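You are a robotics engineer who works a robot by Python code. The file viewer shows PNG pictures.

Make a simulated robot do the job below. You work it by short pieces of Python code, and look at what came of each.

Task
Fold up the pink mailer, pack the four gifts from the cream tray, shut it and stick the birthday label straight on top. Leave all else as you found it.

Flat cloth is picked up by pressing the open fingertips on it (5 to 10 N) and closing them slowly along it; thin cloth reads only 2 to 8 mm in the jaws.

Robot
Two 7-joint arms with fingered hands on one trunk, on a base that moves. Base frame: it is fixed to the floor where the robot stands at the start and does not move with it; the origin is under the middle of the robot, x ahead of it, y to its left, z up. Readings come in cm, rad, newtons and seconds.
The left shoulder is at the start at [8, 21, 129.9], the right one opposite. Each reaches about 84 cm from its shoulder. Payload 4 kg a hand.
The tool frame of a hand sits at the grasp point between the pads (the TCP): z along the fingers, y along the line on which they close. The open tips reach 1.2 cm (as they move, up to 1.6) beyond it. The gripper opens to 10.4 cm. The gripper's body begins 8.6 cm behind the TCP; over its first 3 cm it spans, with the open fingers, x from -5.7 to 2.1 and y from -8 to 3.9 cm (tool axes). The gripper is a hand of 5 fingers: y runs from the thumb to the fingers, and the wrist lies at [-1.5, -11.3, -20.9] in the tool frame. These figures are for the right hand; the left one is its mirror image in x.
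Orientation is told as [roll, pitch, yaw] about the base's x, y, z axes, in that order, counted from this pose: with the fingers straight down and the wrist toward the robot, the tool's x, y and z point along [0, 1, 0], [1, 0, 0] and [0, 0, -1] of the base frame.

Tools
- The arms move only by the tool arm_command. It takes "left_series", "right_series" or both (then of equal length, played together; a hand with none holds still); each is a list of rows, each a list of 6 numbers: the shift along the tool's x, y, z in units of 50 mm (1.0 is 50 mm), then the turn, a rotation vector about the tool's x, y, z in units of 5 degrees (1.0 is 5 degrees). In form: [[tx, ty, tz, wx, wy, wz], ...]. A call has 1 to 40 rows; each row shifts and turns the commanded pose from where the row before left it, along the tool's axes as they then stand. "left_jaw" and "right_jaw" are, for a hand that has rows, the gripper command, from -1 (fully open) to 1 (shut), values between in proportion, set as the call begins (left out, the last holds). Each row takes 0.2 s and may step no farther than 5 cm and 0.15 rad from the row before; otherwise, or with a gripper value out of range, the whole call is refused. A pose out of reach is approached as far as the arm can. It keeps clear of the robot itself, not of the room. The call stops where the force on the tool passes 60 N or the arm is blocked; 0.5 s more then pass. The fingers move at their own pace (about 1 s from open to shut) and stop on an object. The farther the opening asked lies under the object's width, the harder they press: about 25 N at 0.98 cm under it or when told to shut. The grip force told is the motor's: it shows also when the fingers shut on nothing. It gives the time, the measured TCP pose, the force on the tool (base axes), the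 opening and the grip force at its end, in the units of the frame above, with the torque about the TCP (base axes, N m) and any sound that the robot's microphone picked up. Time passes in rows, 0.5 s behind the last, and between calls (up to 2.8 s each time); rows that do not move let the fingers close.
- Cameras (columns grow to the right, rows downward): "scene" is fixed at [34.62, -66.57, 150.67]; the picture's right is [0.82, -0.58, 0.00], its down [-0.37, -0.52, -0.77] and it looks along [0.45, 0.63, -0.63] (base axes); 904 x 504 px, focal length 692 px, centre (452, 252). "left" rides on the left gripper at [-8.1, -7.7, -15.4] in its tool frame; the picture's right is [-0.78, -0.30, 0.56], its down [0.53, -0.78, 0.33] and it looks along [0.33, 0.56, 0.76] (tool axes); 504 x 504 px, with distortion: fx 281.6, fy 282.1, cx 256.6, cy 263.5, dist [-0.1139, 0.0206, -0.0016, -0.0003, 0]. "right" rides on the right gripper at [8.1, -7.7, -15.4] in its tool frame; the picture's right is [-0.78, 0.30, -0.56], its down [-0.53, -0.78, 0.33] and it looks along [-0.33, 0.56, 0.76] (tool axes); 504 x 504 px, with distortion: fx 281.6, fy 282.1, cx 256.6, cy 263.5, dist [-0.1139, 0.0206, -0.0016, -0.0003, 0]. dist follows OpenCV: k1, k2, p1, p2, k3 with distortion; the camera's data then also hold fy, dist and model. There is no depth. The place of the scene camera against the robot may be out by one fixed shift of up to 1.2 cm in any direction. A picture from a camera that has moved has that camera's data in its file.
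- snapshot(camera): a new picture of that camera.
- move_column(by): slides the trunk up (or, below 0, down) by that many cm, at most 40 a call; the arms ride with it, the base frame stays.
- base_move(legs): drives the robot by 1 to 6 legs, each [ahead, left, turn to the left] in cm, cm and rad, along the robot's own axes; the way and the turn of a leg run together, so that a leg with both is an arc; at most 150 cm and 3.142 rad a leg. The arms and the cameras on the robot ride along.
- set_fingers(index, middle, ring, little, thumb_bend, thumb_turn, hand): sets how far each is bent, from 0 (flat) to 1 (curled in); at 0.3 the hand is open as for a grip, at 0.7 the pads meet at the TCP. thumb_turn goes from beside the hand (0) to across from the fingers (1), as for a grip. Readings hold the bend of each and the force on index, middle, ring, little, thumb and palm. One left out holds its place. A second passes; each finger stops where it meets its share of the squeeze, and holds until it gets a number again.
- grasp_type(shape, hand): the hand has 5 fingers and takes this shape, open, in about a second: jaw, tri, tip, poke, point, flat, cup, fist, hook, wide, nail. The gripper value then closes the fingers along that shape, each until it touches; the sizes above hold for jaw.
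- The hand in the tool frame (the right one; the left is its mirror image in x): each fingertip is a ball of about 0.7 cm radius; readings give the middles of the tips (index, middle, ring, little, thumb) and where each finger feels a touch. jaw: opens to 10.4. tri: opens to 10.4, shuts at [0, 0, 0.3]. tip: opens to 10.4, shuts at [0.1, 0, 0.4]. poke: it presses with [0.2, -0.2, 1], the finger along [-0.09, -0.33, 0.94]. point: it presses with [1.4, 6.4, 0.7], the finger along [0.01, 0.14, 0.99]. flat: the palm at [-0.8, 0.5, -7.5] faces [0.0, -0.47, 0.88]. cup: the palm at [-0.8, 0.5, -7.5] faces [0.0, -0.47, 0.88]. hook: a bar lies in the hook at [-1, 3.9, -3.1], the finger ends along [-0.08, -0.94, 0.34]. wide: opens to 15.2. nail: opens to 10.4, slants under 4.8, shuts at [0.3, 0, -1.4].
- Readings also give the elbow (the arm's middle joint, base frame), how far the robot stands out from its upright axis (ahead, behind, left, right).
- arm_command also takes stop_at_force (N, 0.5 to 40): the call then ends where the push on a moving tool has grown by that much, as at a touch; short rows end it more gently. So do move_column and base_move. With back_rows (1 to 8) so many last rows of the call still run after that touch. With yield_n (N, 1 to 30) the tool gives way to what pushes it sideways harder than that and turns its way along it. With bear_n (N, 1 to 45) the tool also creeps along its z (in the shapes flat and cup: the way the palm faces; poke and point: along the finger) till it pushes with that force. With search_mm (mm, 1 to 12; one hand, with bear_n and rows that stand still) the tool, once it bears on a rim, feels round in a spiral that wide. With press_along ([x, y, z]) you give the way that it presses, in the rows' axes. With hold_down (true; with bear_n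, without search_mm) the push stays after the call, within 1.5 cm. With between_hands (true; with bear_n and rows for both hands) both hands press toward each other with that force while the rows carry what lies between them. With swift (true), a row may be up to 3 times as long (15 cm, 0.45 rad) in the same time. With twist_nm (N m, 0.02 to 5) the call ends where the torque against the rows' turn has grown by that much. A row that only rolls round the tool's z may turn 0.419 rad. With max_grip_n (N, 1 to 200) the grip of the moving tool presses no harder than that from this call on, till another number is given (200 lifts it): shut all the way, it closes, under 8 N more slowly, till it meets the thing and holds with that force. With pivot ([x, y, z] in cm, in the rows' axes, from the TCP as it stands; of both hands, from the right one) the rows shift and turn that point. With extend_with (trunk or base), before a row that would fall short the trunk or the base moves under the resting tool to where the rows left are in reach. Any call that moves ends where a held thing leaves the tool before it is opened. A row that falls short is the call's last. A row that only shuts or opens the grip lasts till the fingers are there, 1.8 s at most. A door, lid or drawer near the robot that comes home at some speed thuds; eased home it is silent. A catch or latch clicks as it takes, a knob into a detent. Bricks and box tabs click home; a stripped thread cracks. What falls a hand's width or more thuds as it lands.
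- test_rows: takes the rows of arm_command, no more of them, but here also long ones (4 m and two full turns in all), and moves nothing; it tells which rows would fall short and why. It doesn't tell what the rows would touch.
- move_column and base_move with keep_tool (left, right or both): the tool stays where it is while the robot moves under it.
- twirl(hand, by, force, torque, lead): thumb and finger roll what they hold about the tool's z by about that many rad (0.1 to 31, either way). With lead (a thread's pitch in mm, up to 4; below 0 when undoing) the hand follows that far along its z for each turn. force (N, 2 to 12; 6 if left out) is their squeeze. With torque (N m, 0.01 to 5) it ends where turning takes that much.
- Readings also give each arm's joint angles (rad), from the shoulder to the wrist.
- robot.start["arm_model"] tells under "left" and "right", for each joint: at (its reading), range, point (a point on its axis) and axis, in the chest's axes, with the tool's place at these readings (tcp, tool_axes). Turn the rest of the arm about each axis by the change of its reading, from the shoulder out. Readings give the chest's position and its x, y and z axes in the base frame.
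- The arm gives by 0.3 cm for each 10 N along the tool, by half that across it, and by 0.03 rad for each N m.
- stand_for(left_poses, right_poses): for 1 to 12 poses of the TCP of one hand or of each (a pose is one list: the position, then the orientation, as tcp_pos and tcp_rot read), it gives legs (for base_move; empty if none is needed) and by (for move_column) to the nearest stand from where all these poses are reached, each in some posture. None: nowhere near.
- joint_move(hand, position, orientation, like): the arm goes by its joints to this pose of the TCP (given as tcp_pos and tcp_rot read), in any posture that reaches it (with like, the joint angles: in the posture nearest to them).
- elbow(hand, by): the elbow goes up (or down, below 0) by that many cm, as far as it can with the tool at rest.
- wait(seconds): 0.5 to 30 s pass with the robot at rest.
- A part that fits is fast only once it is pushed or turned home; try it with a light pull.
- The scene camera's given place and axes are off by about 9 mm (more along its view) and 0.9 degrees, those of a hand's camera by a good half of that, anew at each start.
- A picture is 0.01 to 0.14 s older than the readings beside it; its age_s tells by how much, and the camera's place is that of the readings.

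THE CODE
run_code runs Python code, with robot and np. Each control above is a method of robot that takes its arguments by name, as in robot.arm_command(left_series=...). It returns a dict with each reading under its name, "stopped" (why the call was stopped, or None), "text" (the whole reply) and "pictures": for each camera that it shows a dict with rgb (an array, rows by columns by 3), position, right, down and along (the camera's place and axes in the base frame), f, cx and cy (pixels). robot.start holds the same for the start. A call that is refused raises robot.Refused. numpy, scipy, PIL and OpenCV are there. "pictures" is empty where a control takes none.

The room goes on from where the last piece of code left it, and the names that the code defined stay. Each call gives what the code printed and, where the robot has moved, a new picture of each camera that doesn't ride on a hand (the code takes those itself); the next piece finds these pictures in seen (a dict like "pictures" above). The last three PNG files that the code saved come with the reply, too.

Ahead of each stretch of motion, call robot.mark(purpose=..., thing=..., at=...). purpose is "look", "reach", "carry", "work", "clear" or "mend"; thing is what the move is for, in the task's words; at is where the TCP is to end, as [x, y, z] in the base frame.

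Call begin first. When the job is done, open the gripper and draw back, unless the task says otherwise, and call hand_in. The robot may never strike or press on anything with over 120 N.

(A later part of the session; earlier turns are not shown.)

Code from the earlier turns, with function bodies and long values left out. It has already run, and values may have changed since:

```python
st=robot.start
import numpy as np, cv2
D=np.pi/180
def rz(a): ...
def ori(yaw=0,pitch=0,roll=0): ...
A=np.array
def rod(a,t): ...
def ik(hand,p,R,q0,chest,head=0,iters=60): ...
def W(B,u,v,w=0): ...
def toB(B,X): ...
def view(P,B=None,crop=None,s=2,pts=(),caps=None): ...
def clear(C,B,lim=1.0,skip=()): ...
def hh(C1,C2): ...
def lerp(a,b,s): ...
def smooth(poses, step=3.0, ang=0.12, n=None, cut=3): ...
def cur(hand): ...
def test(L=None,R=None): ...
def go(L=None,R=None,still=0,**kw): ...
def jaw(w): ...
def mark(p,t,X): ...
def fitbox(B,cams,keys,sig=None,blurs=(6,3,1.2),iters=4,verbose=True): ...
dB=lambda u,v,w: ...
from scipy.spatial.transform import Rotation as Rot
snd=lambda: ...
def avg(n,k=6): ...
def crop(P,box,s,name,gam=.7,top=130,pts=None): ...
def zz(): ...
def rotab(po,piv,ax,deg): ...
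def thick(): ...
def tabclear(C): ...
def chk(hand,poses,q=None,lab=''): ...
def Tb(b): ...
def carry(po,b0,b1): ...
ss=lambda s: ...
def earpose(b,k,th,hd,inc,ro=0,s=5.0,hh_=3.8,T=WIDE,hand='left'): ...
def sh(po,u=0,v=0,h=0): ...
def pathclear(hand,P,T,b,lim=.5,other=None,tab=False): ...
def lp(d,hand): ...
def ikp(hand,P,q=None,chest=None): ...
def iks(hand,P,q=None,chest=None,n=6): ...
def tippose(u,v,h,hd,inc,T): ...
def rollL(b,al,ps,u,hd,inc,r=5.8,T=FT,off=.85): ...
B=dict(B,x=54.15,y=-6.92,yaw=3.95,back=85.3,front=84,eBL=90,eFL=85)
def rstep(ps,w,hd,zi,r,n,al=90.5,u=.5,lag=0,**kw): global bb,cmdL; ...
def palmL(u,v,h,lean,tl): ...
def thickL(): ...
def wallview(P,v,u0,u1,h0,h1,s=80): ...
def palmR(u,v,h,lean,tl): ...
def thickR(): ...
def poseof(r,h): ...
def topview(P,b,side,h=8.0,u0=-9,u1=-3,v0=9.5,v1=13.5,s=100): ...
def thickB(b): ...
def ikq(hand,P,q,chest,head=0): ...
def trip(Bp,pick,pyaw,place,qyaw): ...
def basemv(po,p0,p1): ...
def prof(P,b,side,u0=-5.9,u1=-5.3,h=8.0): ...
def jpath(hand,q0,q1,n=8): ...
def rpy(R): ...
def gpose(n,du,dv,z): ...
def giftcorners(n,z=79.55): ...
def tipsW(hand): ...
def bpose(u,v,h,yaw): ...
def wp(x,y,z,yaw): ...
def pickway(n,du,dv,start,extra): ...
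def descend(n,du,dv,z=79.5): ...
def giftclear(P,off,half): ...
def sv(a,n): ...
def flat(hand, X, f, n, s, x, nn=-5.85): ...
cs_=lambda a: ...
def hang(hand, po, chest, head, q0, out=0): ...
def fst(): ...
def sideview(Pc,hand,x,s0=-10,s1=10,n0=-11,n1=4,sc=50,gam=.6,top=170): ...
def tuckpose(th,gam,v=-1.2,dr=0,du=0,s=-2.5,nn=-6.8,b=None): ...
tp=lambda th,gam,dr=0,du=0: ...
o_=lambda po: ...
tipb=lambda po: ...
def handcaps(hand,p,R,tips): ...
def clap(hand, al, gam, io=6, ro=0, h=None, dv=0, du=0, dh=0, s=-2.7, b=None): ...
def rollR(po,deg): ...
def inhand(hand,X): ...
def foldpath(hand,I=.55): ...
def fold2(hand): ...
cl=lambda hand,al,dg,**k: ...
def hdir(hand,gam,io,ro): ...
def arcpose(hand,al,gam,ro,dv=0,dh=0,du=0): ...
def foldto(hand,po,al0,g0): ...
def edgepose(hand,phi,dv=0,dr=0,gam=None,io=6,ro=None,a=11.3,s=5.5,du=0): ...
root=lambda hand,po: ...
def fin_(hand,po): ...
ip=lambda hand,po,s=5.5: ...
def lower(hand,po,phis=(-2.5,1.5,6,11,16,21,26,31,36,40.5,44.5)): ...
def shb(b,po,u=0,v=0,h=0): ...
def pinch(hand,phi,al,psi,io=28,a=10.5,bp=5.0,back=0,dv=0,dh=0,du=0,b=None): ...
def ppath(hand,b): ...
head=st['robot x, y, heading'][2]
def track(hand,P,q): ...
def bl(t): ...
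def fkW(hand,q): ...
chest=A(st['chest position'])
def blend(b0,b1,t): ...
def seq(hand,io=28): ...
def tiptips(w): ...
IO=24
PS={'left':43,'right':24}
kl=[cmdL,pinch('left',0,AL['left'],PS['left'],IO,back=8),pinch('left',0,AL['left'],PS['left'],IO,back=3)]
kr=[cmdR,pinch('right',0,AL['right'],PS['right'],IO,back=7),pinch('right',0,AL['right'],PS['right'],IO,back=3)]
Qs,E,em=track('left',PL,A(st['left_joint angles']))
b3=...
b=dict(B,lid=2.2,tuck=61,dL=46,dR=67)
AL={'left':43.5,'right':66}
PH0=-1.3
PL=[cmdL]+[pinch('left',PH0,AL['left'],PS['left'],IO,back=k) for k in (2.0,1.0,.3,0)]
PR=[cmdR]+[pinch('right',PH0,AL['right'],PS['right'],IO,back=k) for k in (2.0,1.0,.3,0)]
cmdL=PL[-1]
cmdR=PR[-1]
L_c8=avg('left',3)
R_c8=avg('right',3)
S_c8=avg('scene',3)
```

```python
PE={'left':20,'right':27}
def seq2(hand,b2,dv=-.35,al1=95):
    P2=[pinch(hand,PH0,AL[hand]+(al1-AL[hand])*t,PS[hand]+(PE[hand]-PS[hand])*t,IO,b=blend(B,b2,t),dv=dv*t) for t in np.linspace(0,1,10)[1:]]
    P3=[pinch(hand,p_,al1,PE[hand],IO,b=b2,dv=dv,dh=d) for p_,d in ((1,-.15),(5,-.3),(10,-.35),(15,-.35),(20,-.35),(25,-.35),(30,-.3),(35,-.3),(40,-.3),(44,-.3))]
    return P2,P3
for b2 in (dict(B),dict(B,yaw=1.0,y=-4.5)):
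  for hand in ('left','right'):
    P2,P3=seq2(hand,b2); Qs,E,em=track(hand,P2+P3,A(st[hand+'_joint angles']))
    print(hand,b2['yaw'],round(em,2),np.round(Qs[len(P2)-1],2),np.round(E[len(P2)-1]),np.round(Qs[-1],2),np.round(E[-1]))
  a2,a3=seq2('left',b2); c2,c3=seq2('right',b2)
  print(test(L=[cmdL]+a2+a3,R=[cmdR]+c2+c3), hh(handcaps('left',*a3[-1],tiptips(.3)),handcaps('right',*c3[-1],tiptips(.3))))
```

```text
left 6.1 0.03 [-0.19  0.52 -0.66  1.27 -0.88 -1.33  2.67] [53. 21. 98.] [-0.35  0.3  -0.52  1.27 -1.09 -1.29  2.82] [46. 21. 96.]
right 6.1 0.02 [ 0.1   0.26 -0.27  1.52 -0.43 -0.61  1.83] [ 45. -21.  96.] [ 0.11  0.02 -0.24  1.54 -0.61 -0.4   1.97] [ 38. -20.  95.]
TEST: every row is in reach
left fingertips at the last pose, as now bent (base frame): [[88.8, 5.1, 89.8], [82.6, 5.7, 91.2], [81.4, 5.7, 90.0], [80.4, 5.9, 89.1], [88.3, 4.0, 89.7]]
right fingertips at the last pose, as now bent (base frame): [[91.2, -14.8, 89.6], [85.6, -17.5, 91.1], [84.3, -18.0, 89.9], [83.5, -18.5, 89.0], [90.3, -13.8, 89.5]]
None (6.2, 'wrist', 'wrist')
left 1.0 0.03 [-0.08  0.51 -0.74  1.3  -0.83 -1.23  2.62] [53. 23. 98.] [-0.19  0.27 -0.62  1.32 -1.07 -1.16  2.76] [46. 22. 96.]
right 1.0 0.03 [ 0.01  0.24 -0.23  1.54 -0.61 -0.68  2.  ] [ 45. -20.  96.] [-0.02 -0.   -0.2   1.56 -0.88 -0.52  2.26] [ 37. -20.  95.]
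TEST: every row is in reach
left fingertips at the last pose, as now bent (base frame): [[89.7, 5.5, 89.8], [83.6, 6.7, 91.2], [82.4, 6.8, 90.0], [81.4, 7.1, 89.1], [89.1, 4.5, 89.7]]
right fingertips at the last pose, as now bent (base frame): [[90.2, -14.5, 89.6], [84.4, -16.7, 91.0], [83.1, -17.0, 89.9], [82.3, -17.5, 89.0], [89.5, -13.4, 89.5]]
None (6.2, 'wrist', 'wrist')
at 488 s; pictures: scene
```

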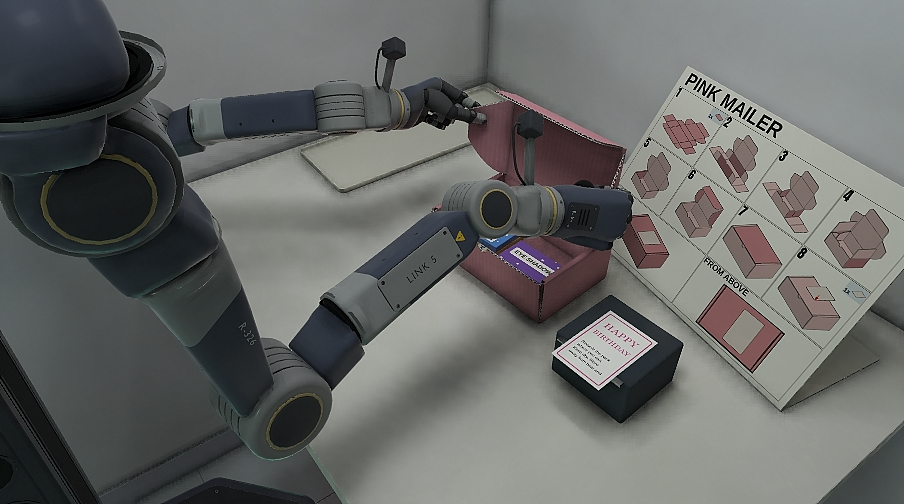

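```python
PE={'left':21,'right':27}
def foldp(hand):
    P=[]
    for t in np.linspace(0,1,10)[1:]:
        k=max(0,(t-.6)/.4)
        P.append(pinch(hand,PH0+4.3*k,AL[hand]+(95-AL[hand])*t,PS[hand]+(PE[hand]-PS[hand])*t,IO,dv=-.3*t,dh=-.2*k))
    return P+[P[-1]]*2
PL=[cmdL]+foldp('left'); PR=[cmdR]+foldp('right')
mark('work','pink mailer dust flaps',PR[-1][0])
r=go(L=PL,R=PR,stop_at_force=15)
if st['stopped'] is None: cmdL=PL[-1]; cmdR=PR[-1]
else: cmdL=cur('left'); cmdR=cur('right')
for h_ in ('left','right'): print(st[h_+'_finger forces'],st.get(h_+'_touch'),np.round(toB(B,cur(h_)[0]+cur(h_)[1]@A([0,0,.35])),2))
L_c8=avg('left',3); R_c8=avg('right',3); S_c8=avg('scene',3)
b3=fitbox(dict(B,lid=6,dL=94,dR=94),[L_c8,R_c8,S_c8],['x','y','yaw','lid','tuck','dL','dR'],blurs=(3,1.2),verbose=False)
print({k:round(float(b3[k]),2) for k in ['x','y','yaw','lid','tuck','dL','dR']})
sv(view(L_c8,b3,(150,240,504,504),3),'l.png'); sv(view(R_c8,b3,(0,240,354,504),3),'r.png'); sv(view(S_c8,b3,(430,70,660,330),4),'s.png')
```

```text
t 490.2 stopped: None
  left p [93.43, 5.55, 96.13] rpy [-66.4  -0.1  76.1] F [-0.9, 7.7, 3.7] w 0.03 ff [18.1, 0.1, 0.0, 0.0, 11.6, 0.0] elb [55.61, 24.49, 98.99] q [ 0.12  0.57 -1.07  1.36 -0.74 -1.45  2.76]
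  right p [95.82, -14.52, 96.06] rpy [ 66.6  -0.5 -57.7] F [-0.7, -6.4, 3.7] w 0.0 ff [17.5, 0.0, 0.0, 0.0, 10.8, 0.0] elb [44.11, -21.1, 95.69] q [ 0.03  0.27 -0.27  1.49 -0.49 -0.59  1.9 ]
  > left_mean force: [-0.61, 6.63, 3.49]
  > left_touch: [[-0.3, 0.48, 0.54], -, -, -, [-0.15, -0.62, -0.76]]
  > right_mean force: [-0.52, -6.88, 3.38]
  > right_touch: [[0.19, 0.47, 0.74], -, -, -, [0.1, -1.08, -1.76]]
  > left joints allow a turn about the tool's z of: [3.84, -3.84]
  > right joints allow a turn about the tool's z of: [3.491, -5.76]
  err left [-0.08  0.22  0.14] 1.1
  err right [ 0.2  -0.31  0.07] 1.1
[18.1, 0.1, 0.0, 0.0, 11.6, 0.0] [[-0.3, 0.48, 0.54], None, None, None, [-0.15, -0.62, -0.76]] [ 2.21  9.92 17.84]
[17.5, 0.0, 0.0, 0.0, 10.8, 0.0] [[0.19, 0.47, 0.74], None, None, None, [0.1, -1.08, -1.76]] [  2.44 -10.04  17.77]
{'x': 92.5, 'y': -4.2, 'yaw': 5.24, 'lid': 7.48, 'tuck': 57.1, 'dL': 97.86, 'dR': 92.97}
at 490 s; pictures: scene, l.png, r.png, s.png
```

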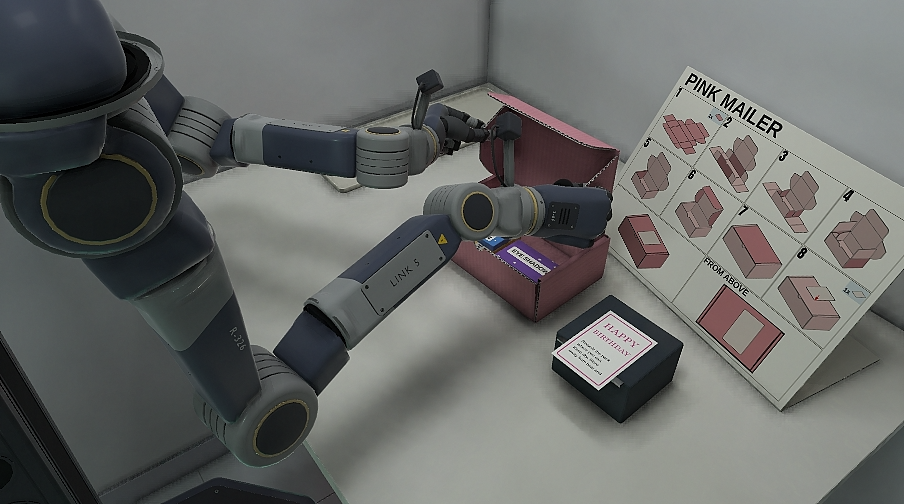

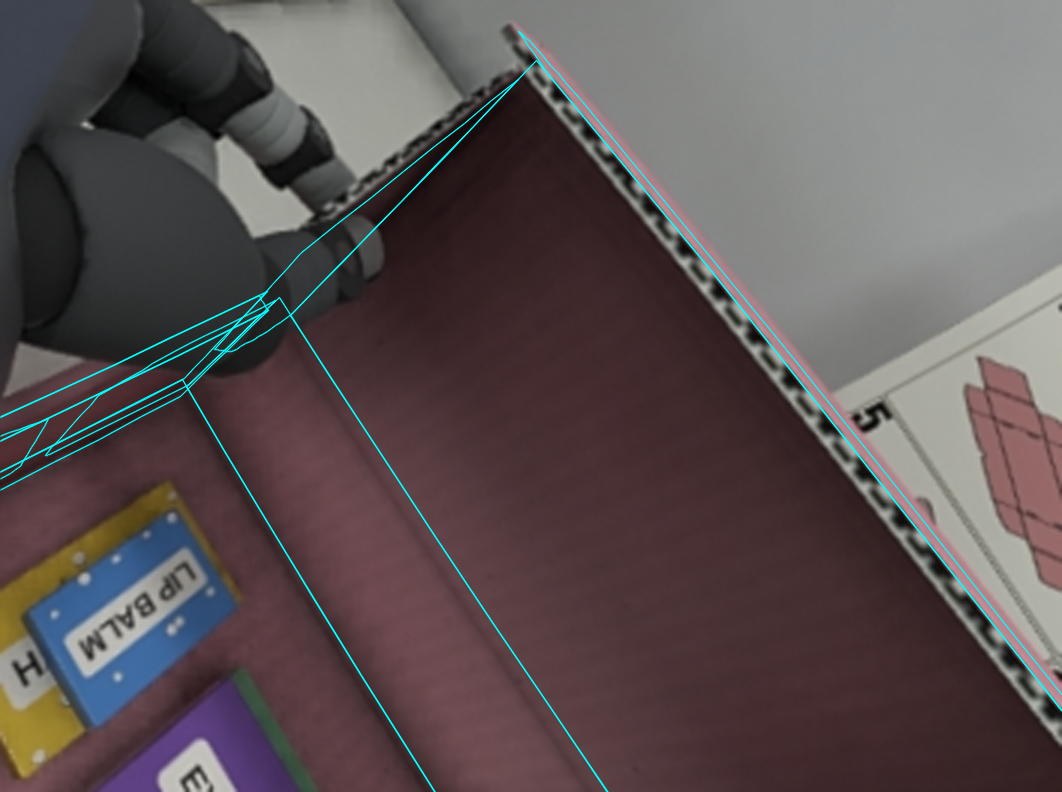

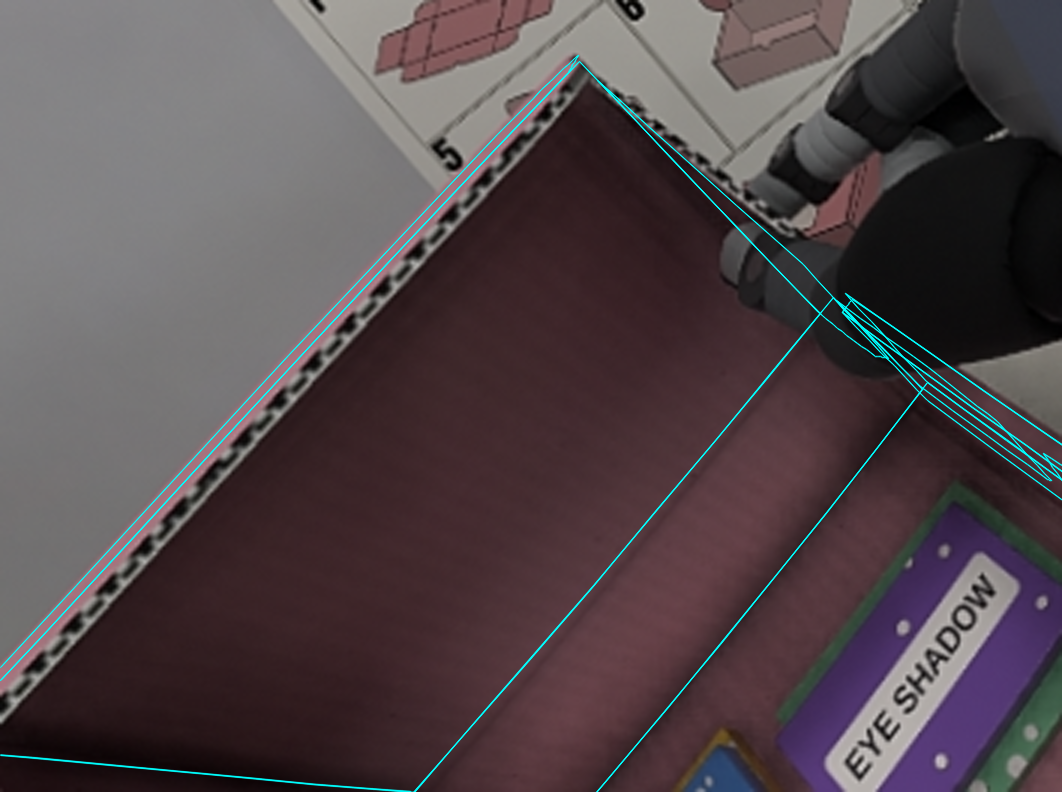

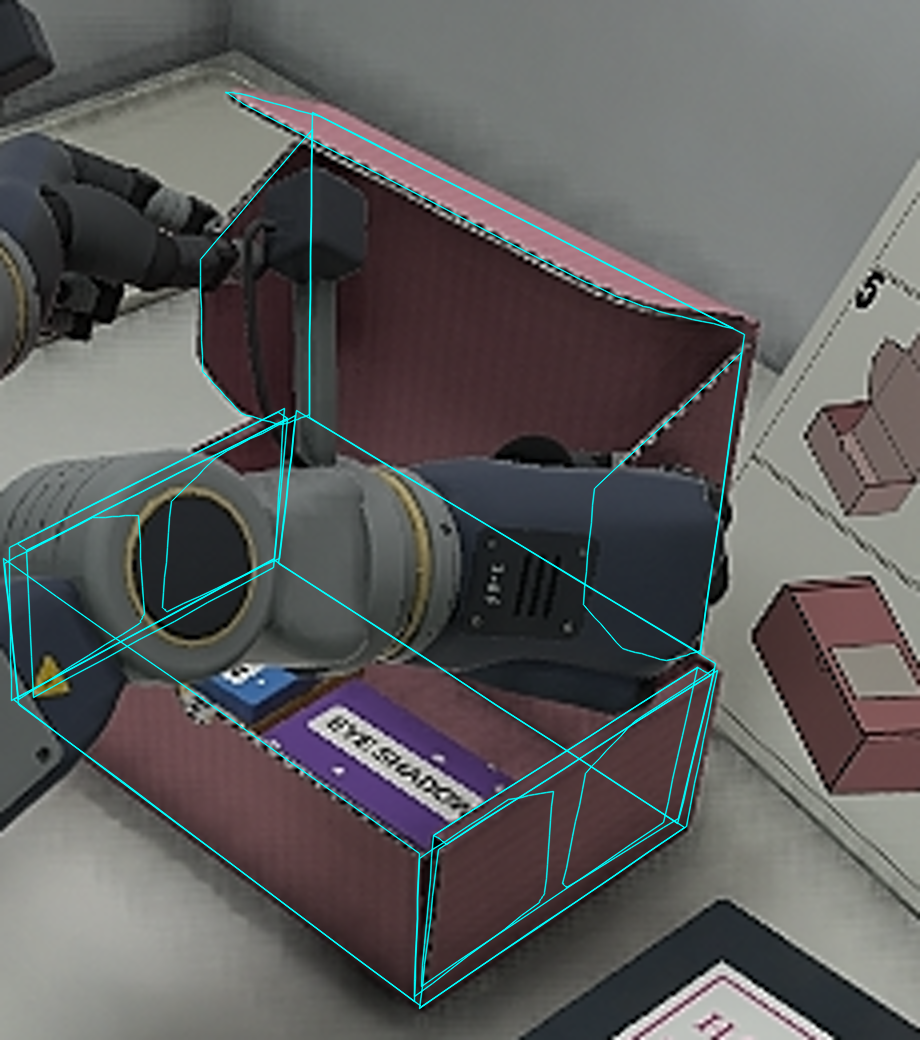

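```python
bs=fitbox(dict(b3),[S_c8],['x','y','yaw','lid','tuck','dL','dR'],blurs=(1.2,),verbose=False)
print({k:round(float(bs[k]),2) for k in ['x','y','yaw','lid','tuck','dL','dR']})
for b in (b3,bs):
  for h_ in ('left','right'):
    p,R=cur(h_); print(h_,[np.round(toB(b,p+R@A(t)),2).tolist() for t in st[h_+'_touch'] if t is not None and not isinstance(t,str)], st[h_+'_wrist_torque'])
crop(S_c8,(460,140,530,200),14,'s.png'); crop(S_c8,(570,190,640,260),14,'r.png')
```

```text
{'x': 92.46, 'y': -4.15, 'yaw': 5.03, 'lid': 4.57, 'tuck': 62.17, 'dL': 96.22, 'dR': 92.97}
left [[2.56, 9.88, 18.04], [1.01, 9.25, 18.42]] [0.1, -0.05, 0.3]
right [[3.25, -10.65, 17.79], [0.47, -10.33, 18.69]] [-0.05, -0.14, -0.3]
left [[2.56, 9.83, 18.04], [1.02, 9.2, 18.42]] [0.1, -0.05, 0.3]
right [[3.33, -10.7, 17.79], [0.54, -10.38, 18.69]] [-0.05, -0.14, -0.3]
at 490 s; pictures: s.png, r.png
```

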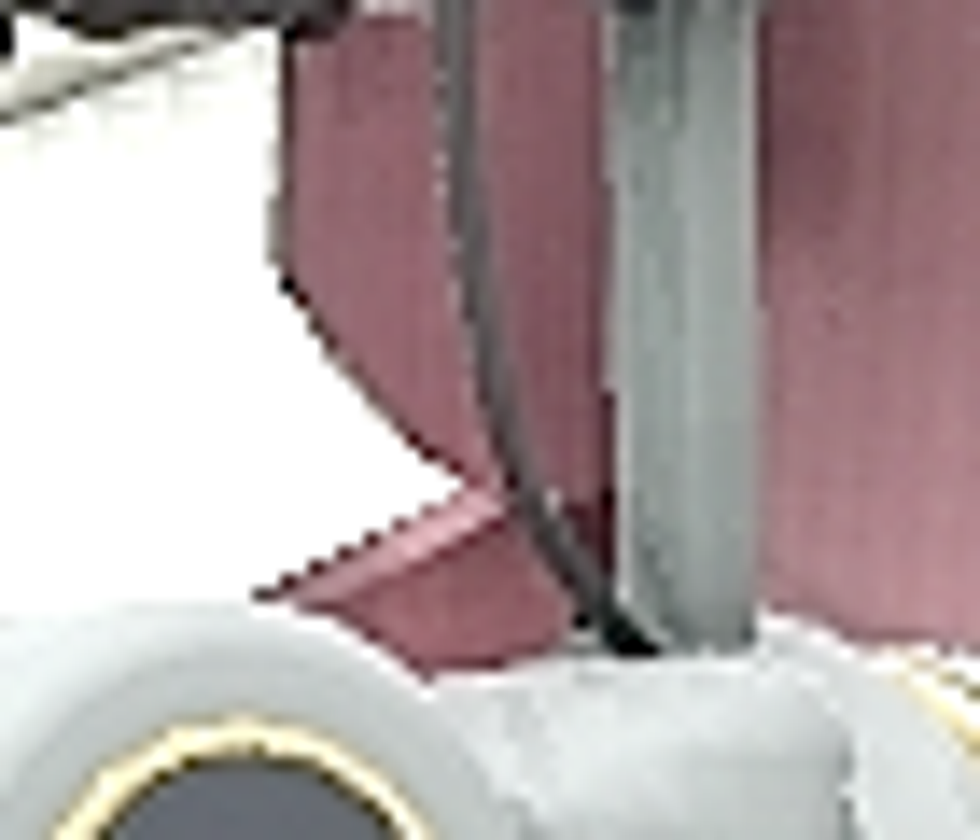

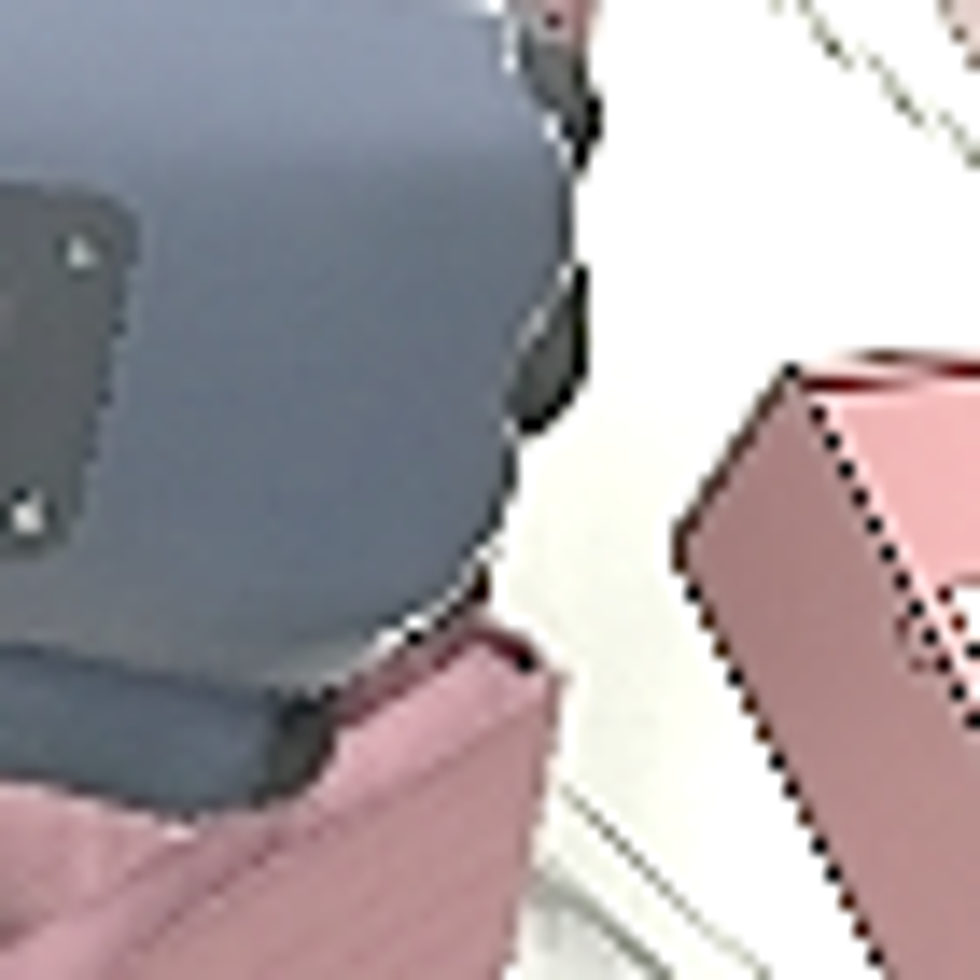

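```python
B.update(x=92.48,y=-4.2,yaw=5.2,lid=5.5,tuck=61,dL=96,dR=92)
pp=lambda hand,po: toB(B,po[0]+po[1]@A([.1 if hand=='right' else -.1,0,.4]))
def arc(hand,po,dpsi,dv,dphis):
    sg=-1 if hand=='right' else 1
    X=pp(hand,po); r_=np.hypot(X[0]-7.87,X[2]-7.74); b0=np.degrees(np.arctan2(7.87-X[0],X[2]-7.74)); print(hand,np.round(X,2),round(r_,2),round(b0,1))
    P=[po]
    for i,d in enumerate(dphis):
        t=min(1,(i+1)/2)
        q=rotab(po,W(B,*X),(0,0,1),sg*-dpsi*t)
        c,s_=cs_(b0+d); Y=A([7.87-r_*s_,X[1]+sg*dv*t,7.74+r_*c])
        P.append(sh(q,*(Y-X)))
    return P
dph=(1,3,7,12,17,22,27,32,36,39.5,41.5,41.5,41.5)
QL=arc('left',cmdL,2,.08,dph); QR=arc('right',cmdR,-3.5,-.15,dph)
for h_,Q in (('left',QL),('right',QR)):
    z=toB(B,W(B,0,0,0)+Q[-1][1][:,2]); print(h_,np.round(pp(h_,Q[-1]),2),round(np.degrees(np.arctan2(z[1],z[0])),1))
print(test(L=QL,R=QR))
```

```text
left [ 2.27  9.26 17.76] 11.48 29.2
right [  2.58 -10.07  17.76] 11.34 27.8
left [-2.96  9.34 11.54] -22.1
right [-2.74 -9.92 11.74] 24.4
TEST: every row is in reach
left fingertips at the last pose, as now bent (base frame): [[89.1, 5.6, 89.6], [82.8, 6.3, 91.2], [81.5, 6.6, 90.0], [80.5, 6.7, 89.2], [88.5, 4.2, 89.7]]
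right fingertips at the last pose, as now bent (base frame): [[91.3, -14.8, 89.6], [85.3, -17.0, 91.3], [84.2, -17.4, 90.1], [83.3, -18.0, 89.2], [90.3, -13.5, 89.7]]
None
at 490 s; pictures: scene
```

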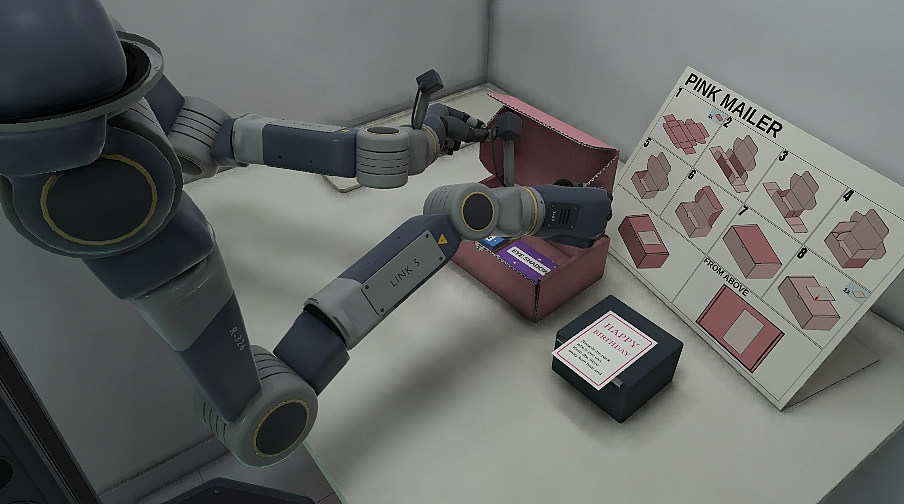

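```python
QL=[sh(po,0,.4*min(1,max(0,(i-3)/4)),0) for i,po in enumerate(QL)]
mark('work','pink mailer lid',QR[-1][0])
r=go(L=QL,R=QR,stop_at_force=12)
if st['stopped'] is None: cmdL=QL[-1]; cmdR=QR[-1]
else: cmdL=cur('left'); cmdR=cur('right')
snd()
for h_ in ('left','right'): print(st[h_+'_finger forces'],st.get(h_+'_touch'),np.round(pp(h_,cur(h_)),2))
L_c9=avg('left',3); R_c9=avg('right',3); S_c9=avg('scene',3)
b3=fitbox(dict(B,lid=45,dL=94,dR=94),[L_c9,R_c9,S_c9],['x','y','yaw','lid','tuck'],blurs=(5,3,1.2),verbose=False)
print({k:round(float(b3[k]),2) for k in ['x','y','yaw','lid','tuck','dL','dR']})
sv(view(L_c9,b3,None,2),'l.png'); sv(view(R_c9,b3,None,2),'r.png'); sv(view(S_c9,b3,(410,90,660,330),4),'s.png')
```

```text
t 494.3 stopped: None
  left p [88.25, 5.47, 89.75] rpy [-66.4  -0.1  73.6] F [-1.8, 2.9, 2.5] w 0.08 ff [13.3, 0.0, 0.0, 0.0, 10.1, 0.0] elb [49.47, 25.57, 96.34] q [ 0.23  0.36 -1.19  1.37 -0.92 -1.37  2.88]
  right p [90.48, -14.52, 90.14] rpy [ 66.1  -0.3 -61. ] F [-1.6, -4.4, 2.3] w 0.0 ff [13.9, 0.0, 0.1, 0.0, 10.5, 0.0] elb [38.34, -20.61, 94.95] q [-0.03  0.07 -0.24  1.51 -0.83 -0.51  2.22]
  > left_mean force: [-1.99, 3.18, 3.42]
  > left_touch: [[-0.44, 0.4, 0.59], -, -, -, [-0.02, -0.35, -0.49]]
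  > right_mean force: [-0.58, -3.45, 1.86]
  > right_touch: [[0.23, 0.31, 0.64], -, -, -, [-0.08, -0.82, -0.78]]
  > left joints allow a turn about the tool's z of: [6.283, -3.84]
  > right joints allow a turn about the tool's z of: [3.84, -0.175]
  err left [-0.01  0.12 -0.01] 0.7
  err right [0.18 0.   0.18] 0.7
[]
[13.3, 0.0, 0.0, 0.0, 10.1, 0.0] [[-0.44, 0.4, 0.59], None, None, None, [-0.02, -0.35, -0.49]] [-2.96  9.86 11.53]
[13.9, 0.0, 0.1, 0.0, 10.5, 0.0] [[0.23, 0.31, 0.64], None, None, None, [-0.08, -0.82, -0.78]] [-2.56 -9.93 11.92]
{'x': 92.24, 'y': -4.21, 'yaw': 4.79, 'lid': 46.0, 'tuck': 59.82, 'dL': 94.0, 'dR': 94.0}
at 494 s; pictures: scene, l.png, r.png, s.png
```

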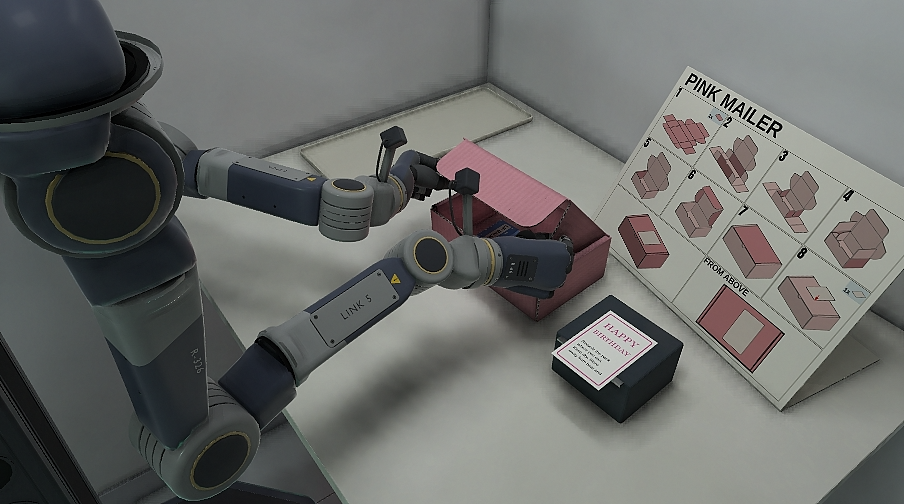

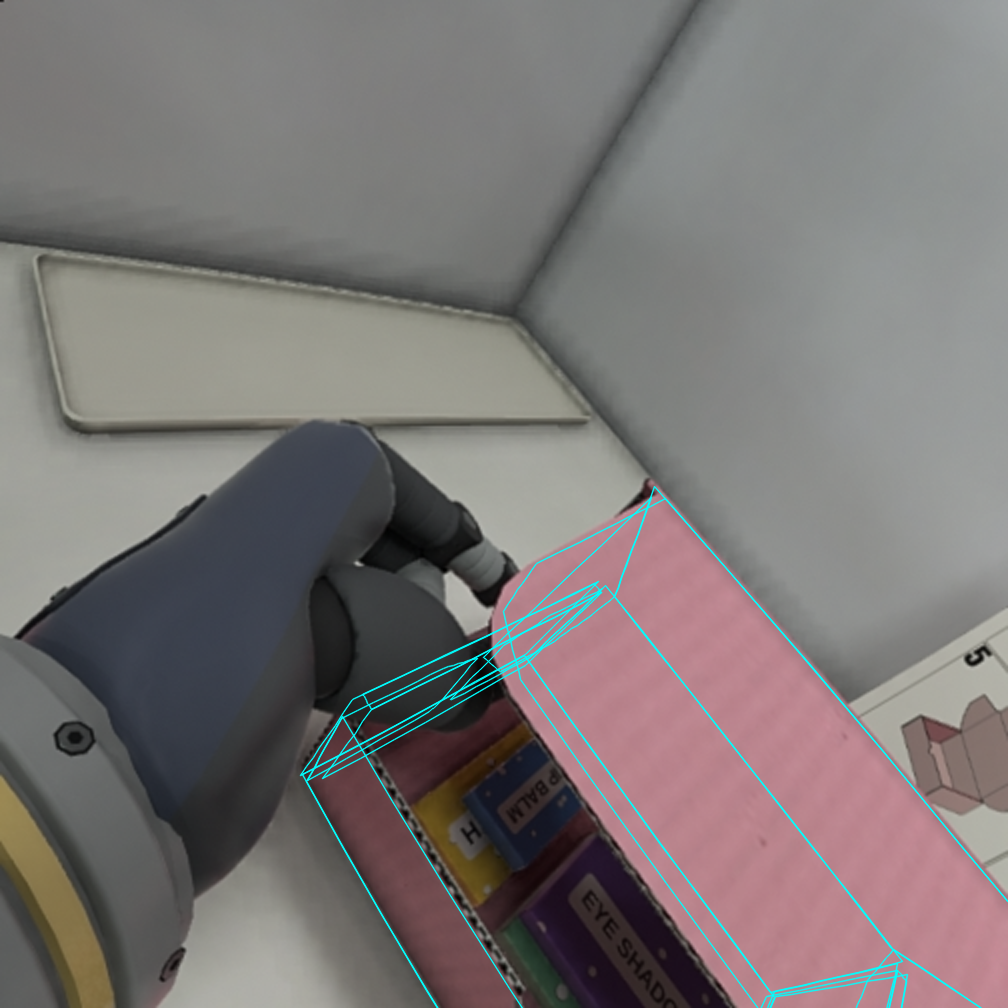

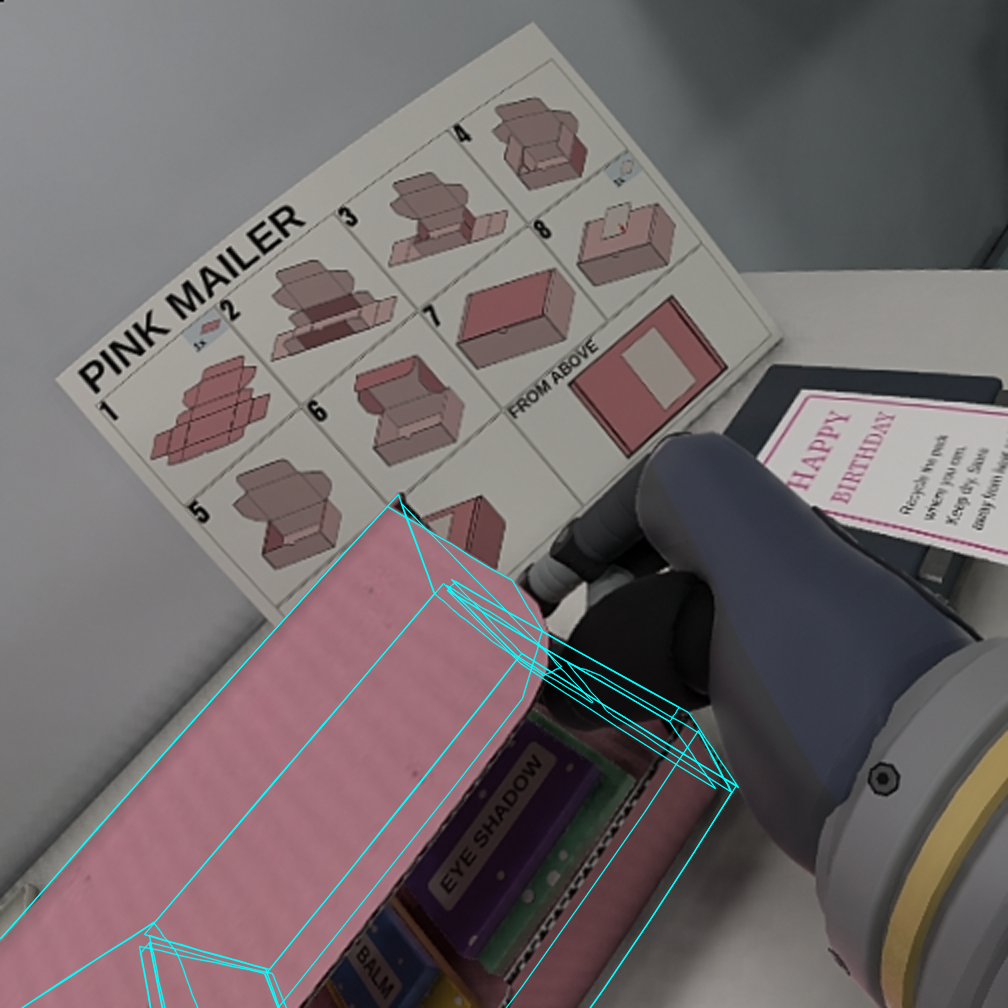

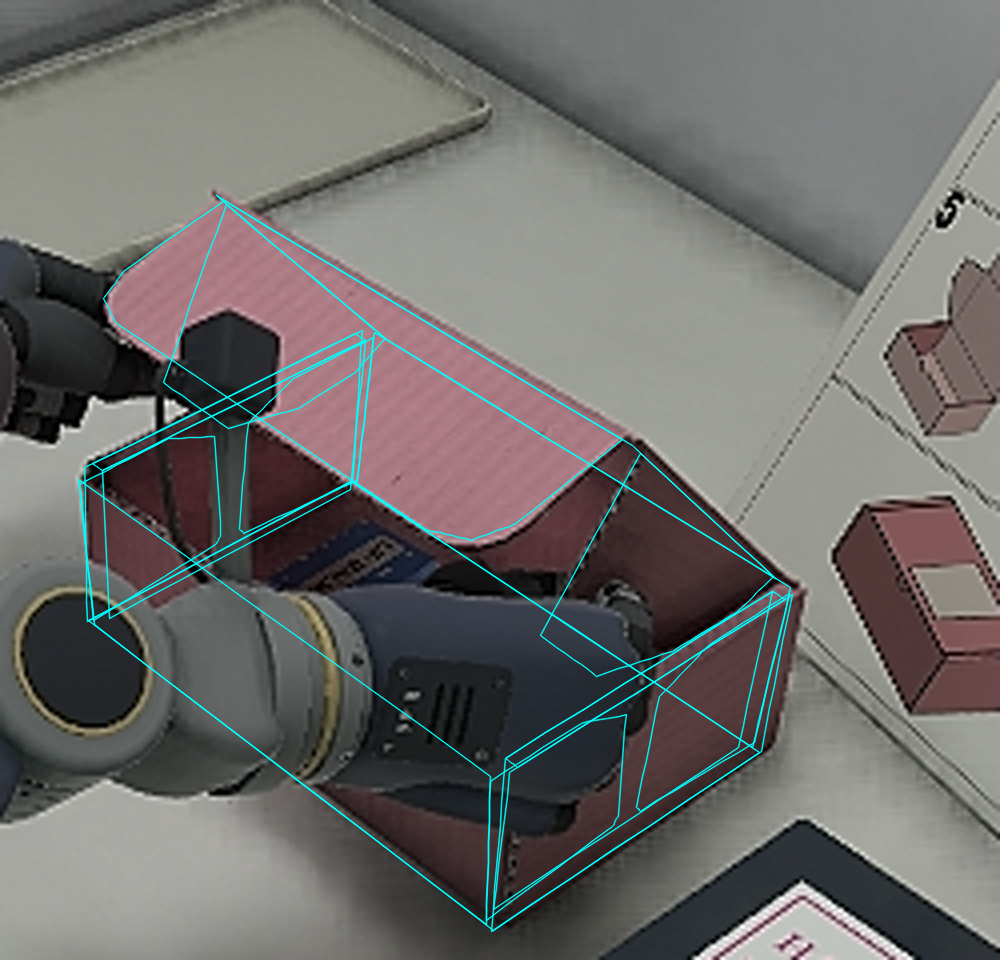

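```python
B.update(x=92.3,y=-4.2,yaw=4.8,lid=46,tuck=60,dL=90,dR=90)
Mh=0
for h_ in ('left','right'):
    p=cur(h_)[0]; F=-A(st[h_+'_mean force']); T_=-A(st[h_+'_wrist_torque'])
    m=np.cross((p-W(B,7.87,0,7.74))/100,F)+T_; Mh+=-m@dB(0,1,0); print(h_,st[h_+'_wrist_torque'],np.round(-m@dB(0,1,0),3))
print('closing moment',Mh)
TS=A([[.3,.6,.4],[-.9,-.33,-5.7],[-2.46,-.6,-6.45],[-3.7,-.66,-7.0],[.12,-.72,.22]])
def touchpose(hand,R,X,n,rad=.62):
    # shut pinch, foremost tip on the plane through X (box) with outward normal n (box)
    nW=dB(*n); m=A([1 if hand=='right' else -1,1,1])
    c=[R@(TS[i]*m) for i in (0,4)]; k=int(np.argmin([ci@nW for ci in c]))
    return (W(B,*X)+rad*nW-c[k],R)
def sideR(hand,psi,io,roll=0):
    sg=-1 if hand=='right' else 1
    cp_,sp=cs_(psi); ci,si=cs_(io); Q=rz(B['yaw'])
    z=Q@A([cp_*ci,-sg*sp*ci,-si]); y=Q@A([sp,sg*cp_,0]); R=np.c_[np.cross(y,z),y,z]
    return rod(z,sg*roll*D)@R
def lidpt(phi,r,v):
    c,s_=cs_(phi); n=A([c,0,s_]); return A([7.87-r*s_,v,7.74+r*c])+.15*n,n
def tuckpt(phi,th,r,v):
    c,s_=cs_(phi); c2,s2=cs_(phi+th); n=A([c2,0,s2])
    return A([7.87-14.4*s_-r*s2,v,7.74+14.4*c+r*c2])+.15*n,n
def Lpose(phi,R,r=6.5,v=1.8,off=0):
    X,n=lidpt(phi,r,v); return touchpose('left',R,X+off*n,n)
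def Rpose(phi,th,R,r=4.7,v=-.8,off=0):
    X,n=tuckpt(phi,th,r,v); return touchpose('right',R,X+off*n,n)
KS=[(32,61),(42,75),(50,90),(56,101),(60,104),(64,104),(67,100)]
qL=A(st['left_joint angles']); qR=A(st['right_joint angles'])
for yw,tilt in ((-55,0),(-65,0),(-55,15),(-65,15),(-45,15),(-45,25)):
    RL_=rod(dB(1,0,0),-tilt*D)@ori(B['yaw']+yw)
    q,e,el,wr=ik('left',*Lpose(32,RL_),A([-.3,.5,-.4,1,-.3,-1.3,1.0]),chest,head,150)
    q2,e2,el2,wr2=ik('left',*Lpose(67,RL_),q,chest,head,150)
    cl_=[clear(handcaps('left',*Lpose(p_,RL_,off=.15),TS),dict(B,lid=p_+3.5,tuck=t_),.3) for p_,t_ in (KS[0],KS[3])]
    print(yw,tilt,np.round(RL_[:,2],2),np.round(q,2),round(e,1),np.round(q2,2),round(e2,1),cl_)
    for ps,io in ((25,45),(35,45),(35,38)):
        RR_=sideR('right',ps,io)
        print('     ',ps,io,min(hh(handcaps('left',*Lpose(p_,RL_),TS),handcaps('right',*Rpose(p_,t_,RR_),TS)) for p_,t_ in KS))
```

```text
left [0.08, -0.06, 0.19] 0.247
right [-0.05, -0.09, -0.24] 0.074
closing moment 0.3205918057859517
-55 0 [ 0.  0. -1.] [-0.17  1.06 -0.37  0.62  0.65 -1.08 -0.56] 0.0 [-0.15  0.92 -0.39  0.78  0.61 -1.09 -0.51] 0.0 [[('lid', 'thumb2', 0.0)], [('lid', 'thumb3', 0.06)]]
      25 45 (3.2, 'cam', 'cam')
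      35 45 (3.9, 'cam', 'cam')
      35 38 (4.9, 'cam', 'thumb1')
-65 0 [ 0.  0. -1.] [-0.17  1.13 -0.37  0.49  0.78 -1.11 -0.81] 0.0 [-0.11  0.95 -0.4   0.74  0.74 -1.15 -0.75] 0.0 [[('lid', 'thumb3', 0.06)], [('lid', 'thumb3', 0.06)]]
      25 45 (3.5, 'cam', 'cam')
      35 45 (4.6, 'cam', 'cam')
      35 38 (6.0, 'cam', 'thumb1')
-55 15 [ 0.02 -0.26 -0.97] [-0.06  0.96 -0.37  0.69  0.95 -0.99 -0.71] 0.0 [-0.04  0.83 -0.39  0.83  0.91 -0.98 -0.68] 0.0 [[('lid', 'thumb2', -0.17)], [('lid', 'thumb3', 0.06)]]
      25 45 (3.6, 'cam', 'cam')
      35 45 (5.1, 'cam', 'cam')
      35 38 (6.7, 'cam', 'thumb1')
-65 15 [ 0.02 -0.26 -0.97] [-0.07  1.03 -0.37  0.55  1.09 -1.05 -0.97] 0.0 [-0.04  0.89 -0.39  0.72  1.05 -1.04 -0.93] 0.0 [[('lid', 'thumb2', -0.02)], [('lid', 'thumb3', 0.06)]]
      25 45 (4.8, 'cam', 'cam')
      35 45 (6.4, 'cam', 'cam')
      35 38 (8.0, 'cam', 'thumb1')
-45 15 [ 0.02 -0.26 -0.97] [-0.07  0.91 -0.36  0.79  0.79 -0.96 -0.45] 0.0 [-0.06  0.79 -0.38  0.91  0.75 -0.94 -0.42] 0.0 [[('lid', 'thumb2', -0.29)], [('lid', 'thumb3', 0.06)]]
      25 45 (3.0, 'cam', 'cam')
      35 45 (4.2, 'cam', 'cam')
      35 38 (5.7, 'cam', 'thumb1')
-45 25 [ 0.04 -0.42 -0.91] [-0.02  0.86 -0.36  0.78  1.02 -0.89 -0.58] 0.0 [ 0.    0.74 -0.38  0.9   0.99 -0.87 -0.57] 0.0 [[('lid', 'thumb2', -0.42)], [('lid', 'thumb3', 0.06)]]
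      25 45 (3.9, 'cam', 'cam')
      35 45 (5.5, 'cam', 'cam')
      35 38 (7.1, 'cam', 'thumb1')
at 494 s; pictures: none, as the robot has not moved
```

```python
RL_=rod(dB(1,0,0),-15*D)@ori(B['yaw']-65); RR_=sideR('right',32,42)
def Rmid(Ra,Rb,t): return lerp((np.zeros(3),Ra),(np.zeros(3),Rb),t)[1]
eL=Lpose(27,RL_,off=2.4); eR=Rpose(25,60,RR_,off=2.0)
print(np.round(toB(B,eL[0]),1),np.round(toB(B,eR[0]),1), np.degrees(Rot.from_matrix(RL_@cmdL[1].T).magnitude()))
kl=[cmdL,sh(cmdL,-3.5,.5,.3),(sh(cmdL,-6.5,4.5,1.6)[0],Rmid(cmdL[1],RL_,.1)),(W(B,-6,20,17.5),Rmid(cmdL[1],RL_,.42)),(W(B,2,17.5,21),Rmid(cmdL[1],RL_,.78)),(W(B,8,8.5,18.5),RL_),eL]
kr=[cmdR,sh(cmdR,-3.5,-.5,.3),sh(cmdR,-8,-1.5,1.5),(W(B,-14,-10,18),Rmid(cmdR[1],RR_,.4)),(W(B,-11,-5,25),Rmid(cmdR[1],RR_,.85)),sh(eR,-1.5,0,1.2),eR]
PL=smooth(kl,2.8,.13); PR=smooth(kr,2.8,.13,n=len(PL)-1); print(len(PL),len(PR))
for p_ in (18,25,32,42):
    b=dict(B,lid=p_+3.5)
    print(p_,'L',pathclear('left',PL[1:],tiptips(2.6),b,1.2),'R',pathclear('right',PR[1:],tiptips(2.6),b,1.2))
print(min(hh(handcaps('left',*a,TS),handcaps('right',*c,TS)) for a,c in zip(PL,PR)))
for hand,P in (('left',PL),('right',PR)):
    Qs,E,em=track(hand,P,A(st[hand+'_joint angles']))
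    for i in list(range(0,len(P),3))+[len(P)-1]: print(hand,i,np.round(Qs[i],2),np.round(E[i]))
    print(em)
print(test(L=PL,R=PR))
```

```text
[ 8.2  1.3 15.3] [-2.5 -1.5 24. ] 132.76600652874615
25 25
18 L {'lid': (0.41, 'thumb2', 23), 'dL': (0.97, 'thumb3', 19)} R {'tuck': (0.09, 'thumb3', 23)}
25 L {} R {'dR': (0.85, 'idx3', 0)}
32 L {'dL': (0.77, 'idx3', 0)} R {'dR': (0.68, 'idx3', 0)}
42 L {'dL': (0.6, 'idx3', 0)} R {'dR': (0.68, 'idx3', 0)}
(6.4, 'wrist', 'wrist')
left 0 [ 0.12  0.4  -1.16  1.32 -0.88 -1.36  2.89] [50. 26. 97.]
left 3 [ 0.83  0.34 -1.86  1.62 -0.95 -1.32  2.77] [45. 32. 97.]
left 6 [ 1.04  0.79 -2.2   1.81 -0.77 -1.15  2.75] [ 49.  42. 105.]
left 9 [ 1.1   1.15 -2.22  1.84 -0.73 -0.77  2.75] [ 51.  48. 114.]
left 12 [ 1.03  1.34 -2.11  1.7  -0.81 -0.35  2.78] [ 53.  49. 119.]
left 15 [ 0.95  1.27 -1.77  1.45 -1.13  0.25  2.77] [ 54.  47. 117.]
left 18 [ 0.59  1.12 -1.27  1.05 -1.38  0.8   2.49] [ 60.  39. 112.]
left 21 [ 0.16  1.24 -1.11  0.51 -1.34  0.98  2.14] [ 67.  29. 115.]
left 24 [-0.03  1.25 -1.06  0.29 -1.31  0.93  2.06] [ 67.  23. 115.]
left 24 [-0.03  1.25 -1.06  0.29 -1.31  0.93  2.06] [ 67.  23. 115.]
0.023531732339538817
right 0 [ 0.02  0.02 -0.21  1.54 -0.79 -0.48  2.17] [ 38. -20.  95.]
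right 3 [ 0.03 -0.09 -0.19  1.66 -0.77 -0.46  2.11] [ 35. -20.  95.]
right 6 [ 0.   -0.23 -0.13  1.81 -0.69 -0.46  2.01] [ 31. -20.  96.]
right 9 [-0.11 -0.28 -0.06  2.   -0.54 -0.63  1.81] [ 29. -21.  97.]
right 12 [-0.17 -0.19 -0.08  2.11 -0.48 -0.9   1.67] [ 32. -21.  96.]
right 15 [-0.21 -0.   -0.13  2.13 -0.47 -1.16  1.59] [ 37. -20.  95.]
right 18 [-0.24  0.19 -0.16  2.05 -0.46 -1.32  1.56] [ 43. -19.  95.]
right 21 [-0.26  0.33 -0.16  1.89 -0.46 -1.34  1.57] [ 47. -18.  96.]
right 24 [-0.26  0.39 -0.16  1.78 -0.45 -1.29  1.59] [ 49. -17.  97.]
right 24 [-0.26  0.39 -0.16  1.78 -0.45 -1.29  1.59] [ 49. -17.  97.]
0.02997243027493913
TEST: every row is in reach
left fingertips at the last pose, as now bent (base frame): [[100.5, -3.3, 93.2], [100.8, -0.2, 98.8], [102.2, 0.9, 99.4], [103.1, 1.7, 99.7], [99.8, -1.9, 93.0]]
right fingertips at the last pose, as now bent (base frame): [[90.8, -6.0, 101.6], [85.9, -8.5, 105.2], [84.6, -9.3, 104.4], [83.6, -10.0, 103.9], [89.8, -5.0, 101.7]]
None
at 494 s; pictures: scene
```

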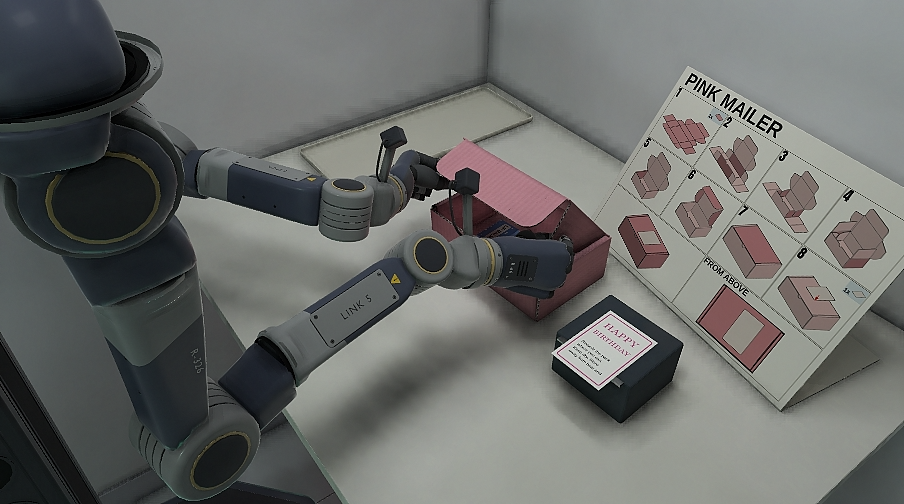

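```python
def trackc(hand,P,q,ch,hd):
    Qs=[];E=[];es=[]
    for po in P:
        q,e,el,wr=ik(hand,po[0],po[1],q,ch,hd); Qs.append(q.copy()); E.append(el); es.append(e)
    return A(Qs),A(E),max(es)
qL=A(st['left_joint angles'])
for yw,tilt in ((-65,15),(-55,10),(-60,0)):
  RL_=rod(dB(1,0,0),-tilt*D)@ori(B['yaw']+yw); eL=Lpose(27,RL_,r=7,off=2.4)
  for name,kl in {
   'over':[cmdL,sh(cmdL,-3.5,.5,.3),sh(cmdL,-8,1.5,1.8),(W(B,-13,11,19),cmdL[1]),(W(B,-9,9.5,27),Rmid(cmdL[1],RL_,.15)),(W(B,1,7,27.5),Rmid(cmdL[1],RL_,.5)),(W(B,7.5,3.5,22),Rmid(cmdL[1],RL_,.9)),eL],
   'side':[cmdL,sh(cmdL,-3.5,.5,.3),(sh(cmdL,-6.5,5,1.5)[0],cmdL[1]),(W(B,-5,19,17),Rmid(cmdL[1],RL_,.1)),(W(B,3,16,24),Rmid(cmdL[1],RL_,.4)),(W(B,8,8,22),Rmid(cmdL[1],RL_,.85)),eL]}.items():
    PL=smooth(kl,2.8,.13)
    Qs,E,em=trackc('left',PL,qL,chest,head)
    print(yw,tilt,name,len(PL),'elb ymax',E[:,1].max().round(0),'end',np.round(Qs[-1],2),np.round(E[-1]),'q7max',Qs[:,6].max().round(2),'step',np.abs(np.diff(Qs,axis=0)).max().round(2),round(em,2))
    print('     ',pathclear('left',PL[3:],tiptips(2.6),dict(B,lid=25),1.2),pathclear('left',PL[3:],tiptips(2.6),dict(B,lid=42),1.2))
```

```text
-65 15 over 27 elb ymax 41.0 end [ 0.01  1.35 -1.7   0.34 -0.65  0.83  2.02] [ 69.  25. 119.] q7max 2.89 step 0.18 0.02
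      {'lid': (0.86, 'thumb2', 23)} {}
-65 15 side 25 elb ymax 45.0 end [ 0.    1.27 -1.22  0.34 -1.18  0.9   2.09] [ 68.  24. 116.] q7max 2.89 step 0.31 0.02
      {'lid': (0.86, 'thumb2', 21)} {}
-55 10 over 26 elb ymax 40.0 end [-0.04  1.54 -2.44  0.5  -0.01  0.61  2.17] [ 69.  23. 126.] q7max 2.89 step 0.18 0.02
      {'lid': (0.61, 'thumb2', 22)} {}
-55 10 side 25 elb ymax 44.0 end [ 0.02  1.46 -2.03  0.5  -0.57  0.64  2.34] [ 69.  25. 123.] q7max 2.89 step 0.31 0.02
      {'lid': (0.61, 'thumb2', 21)} {}
-60 0 over 27 elb ymax 39.0 end [-0.16  1.53 -2.54  0.34 -0.12  0.77  2.25] [ 69.  19. 126.] q7max 2.89 step 0.57 0.03
      {'lid': (0.91, 'thumb2', 23)} {}
-60 0 side 26 elb ymax 44.0 end [-0.13  1.51 -2.36  0.34 -0.34  0.77  2.29] [ 69.  20. 125.] q7max 2.89 step 0.3 0.02
      {'lid': (0.91, 'thumb2', 22)} {}
at 494 s; pictures: none, as the robot has not moved
```

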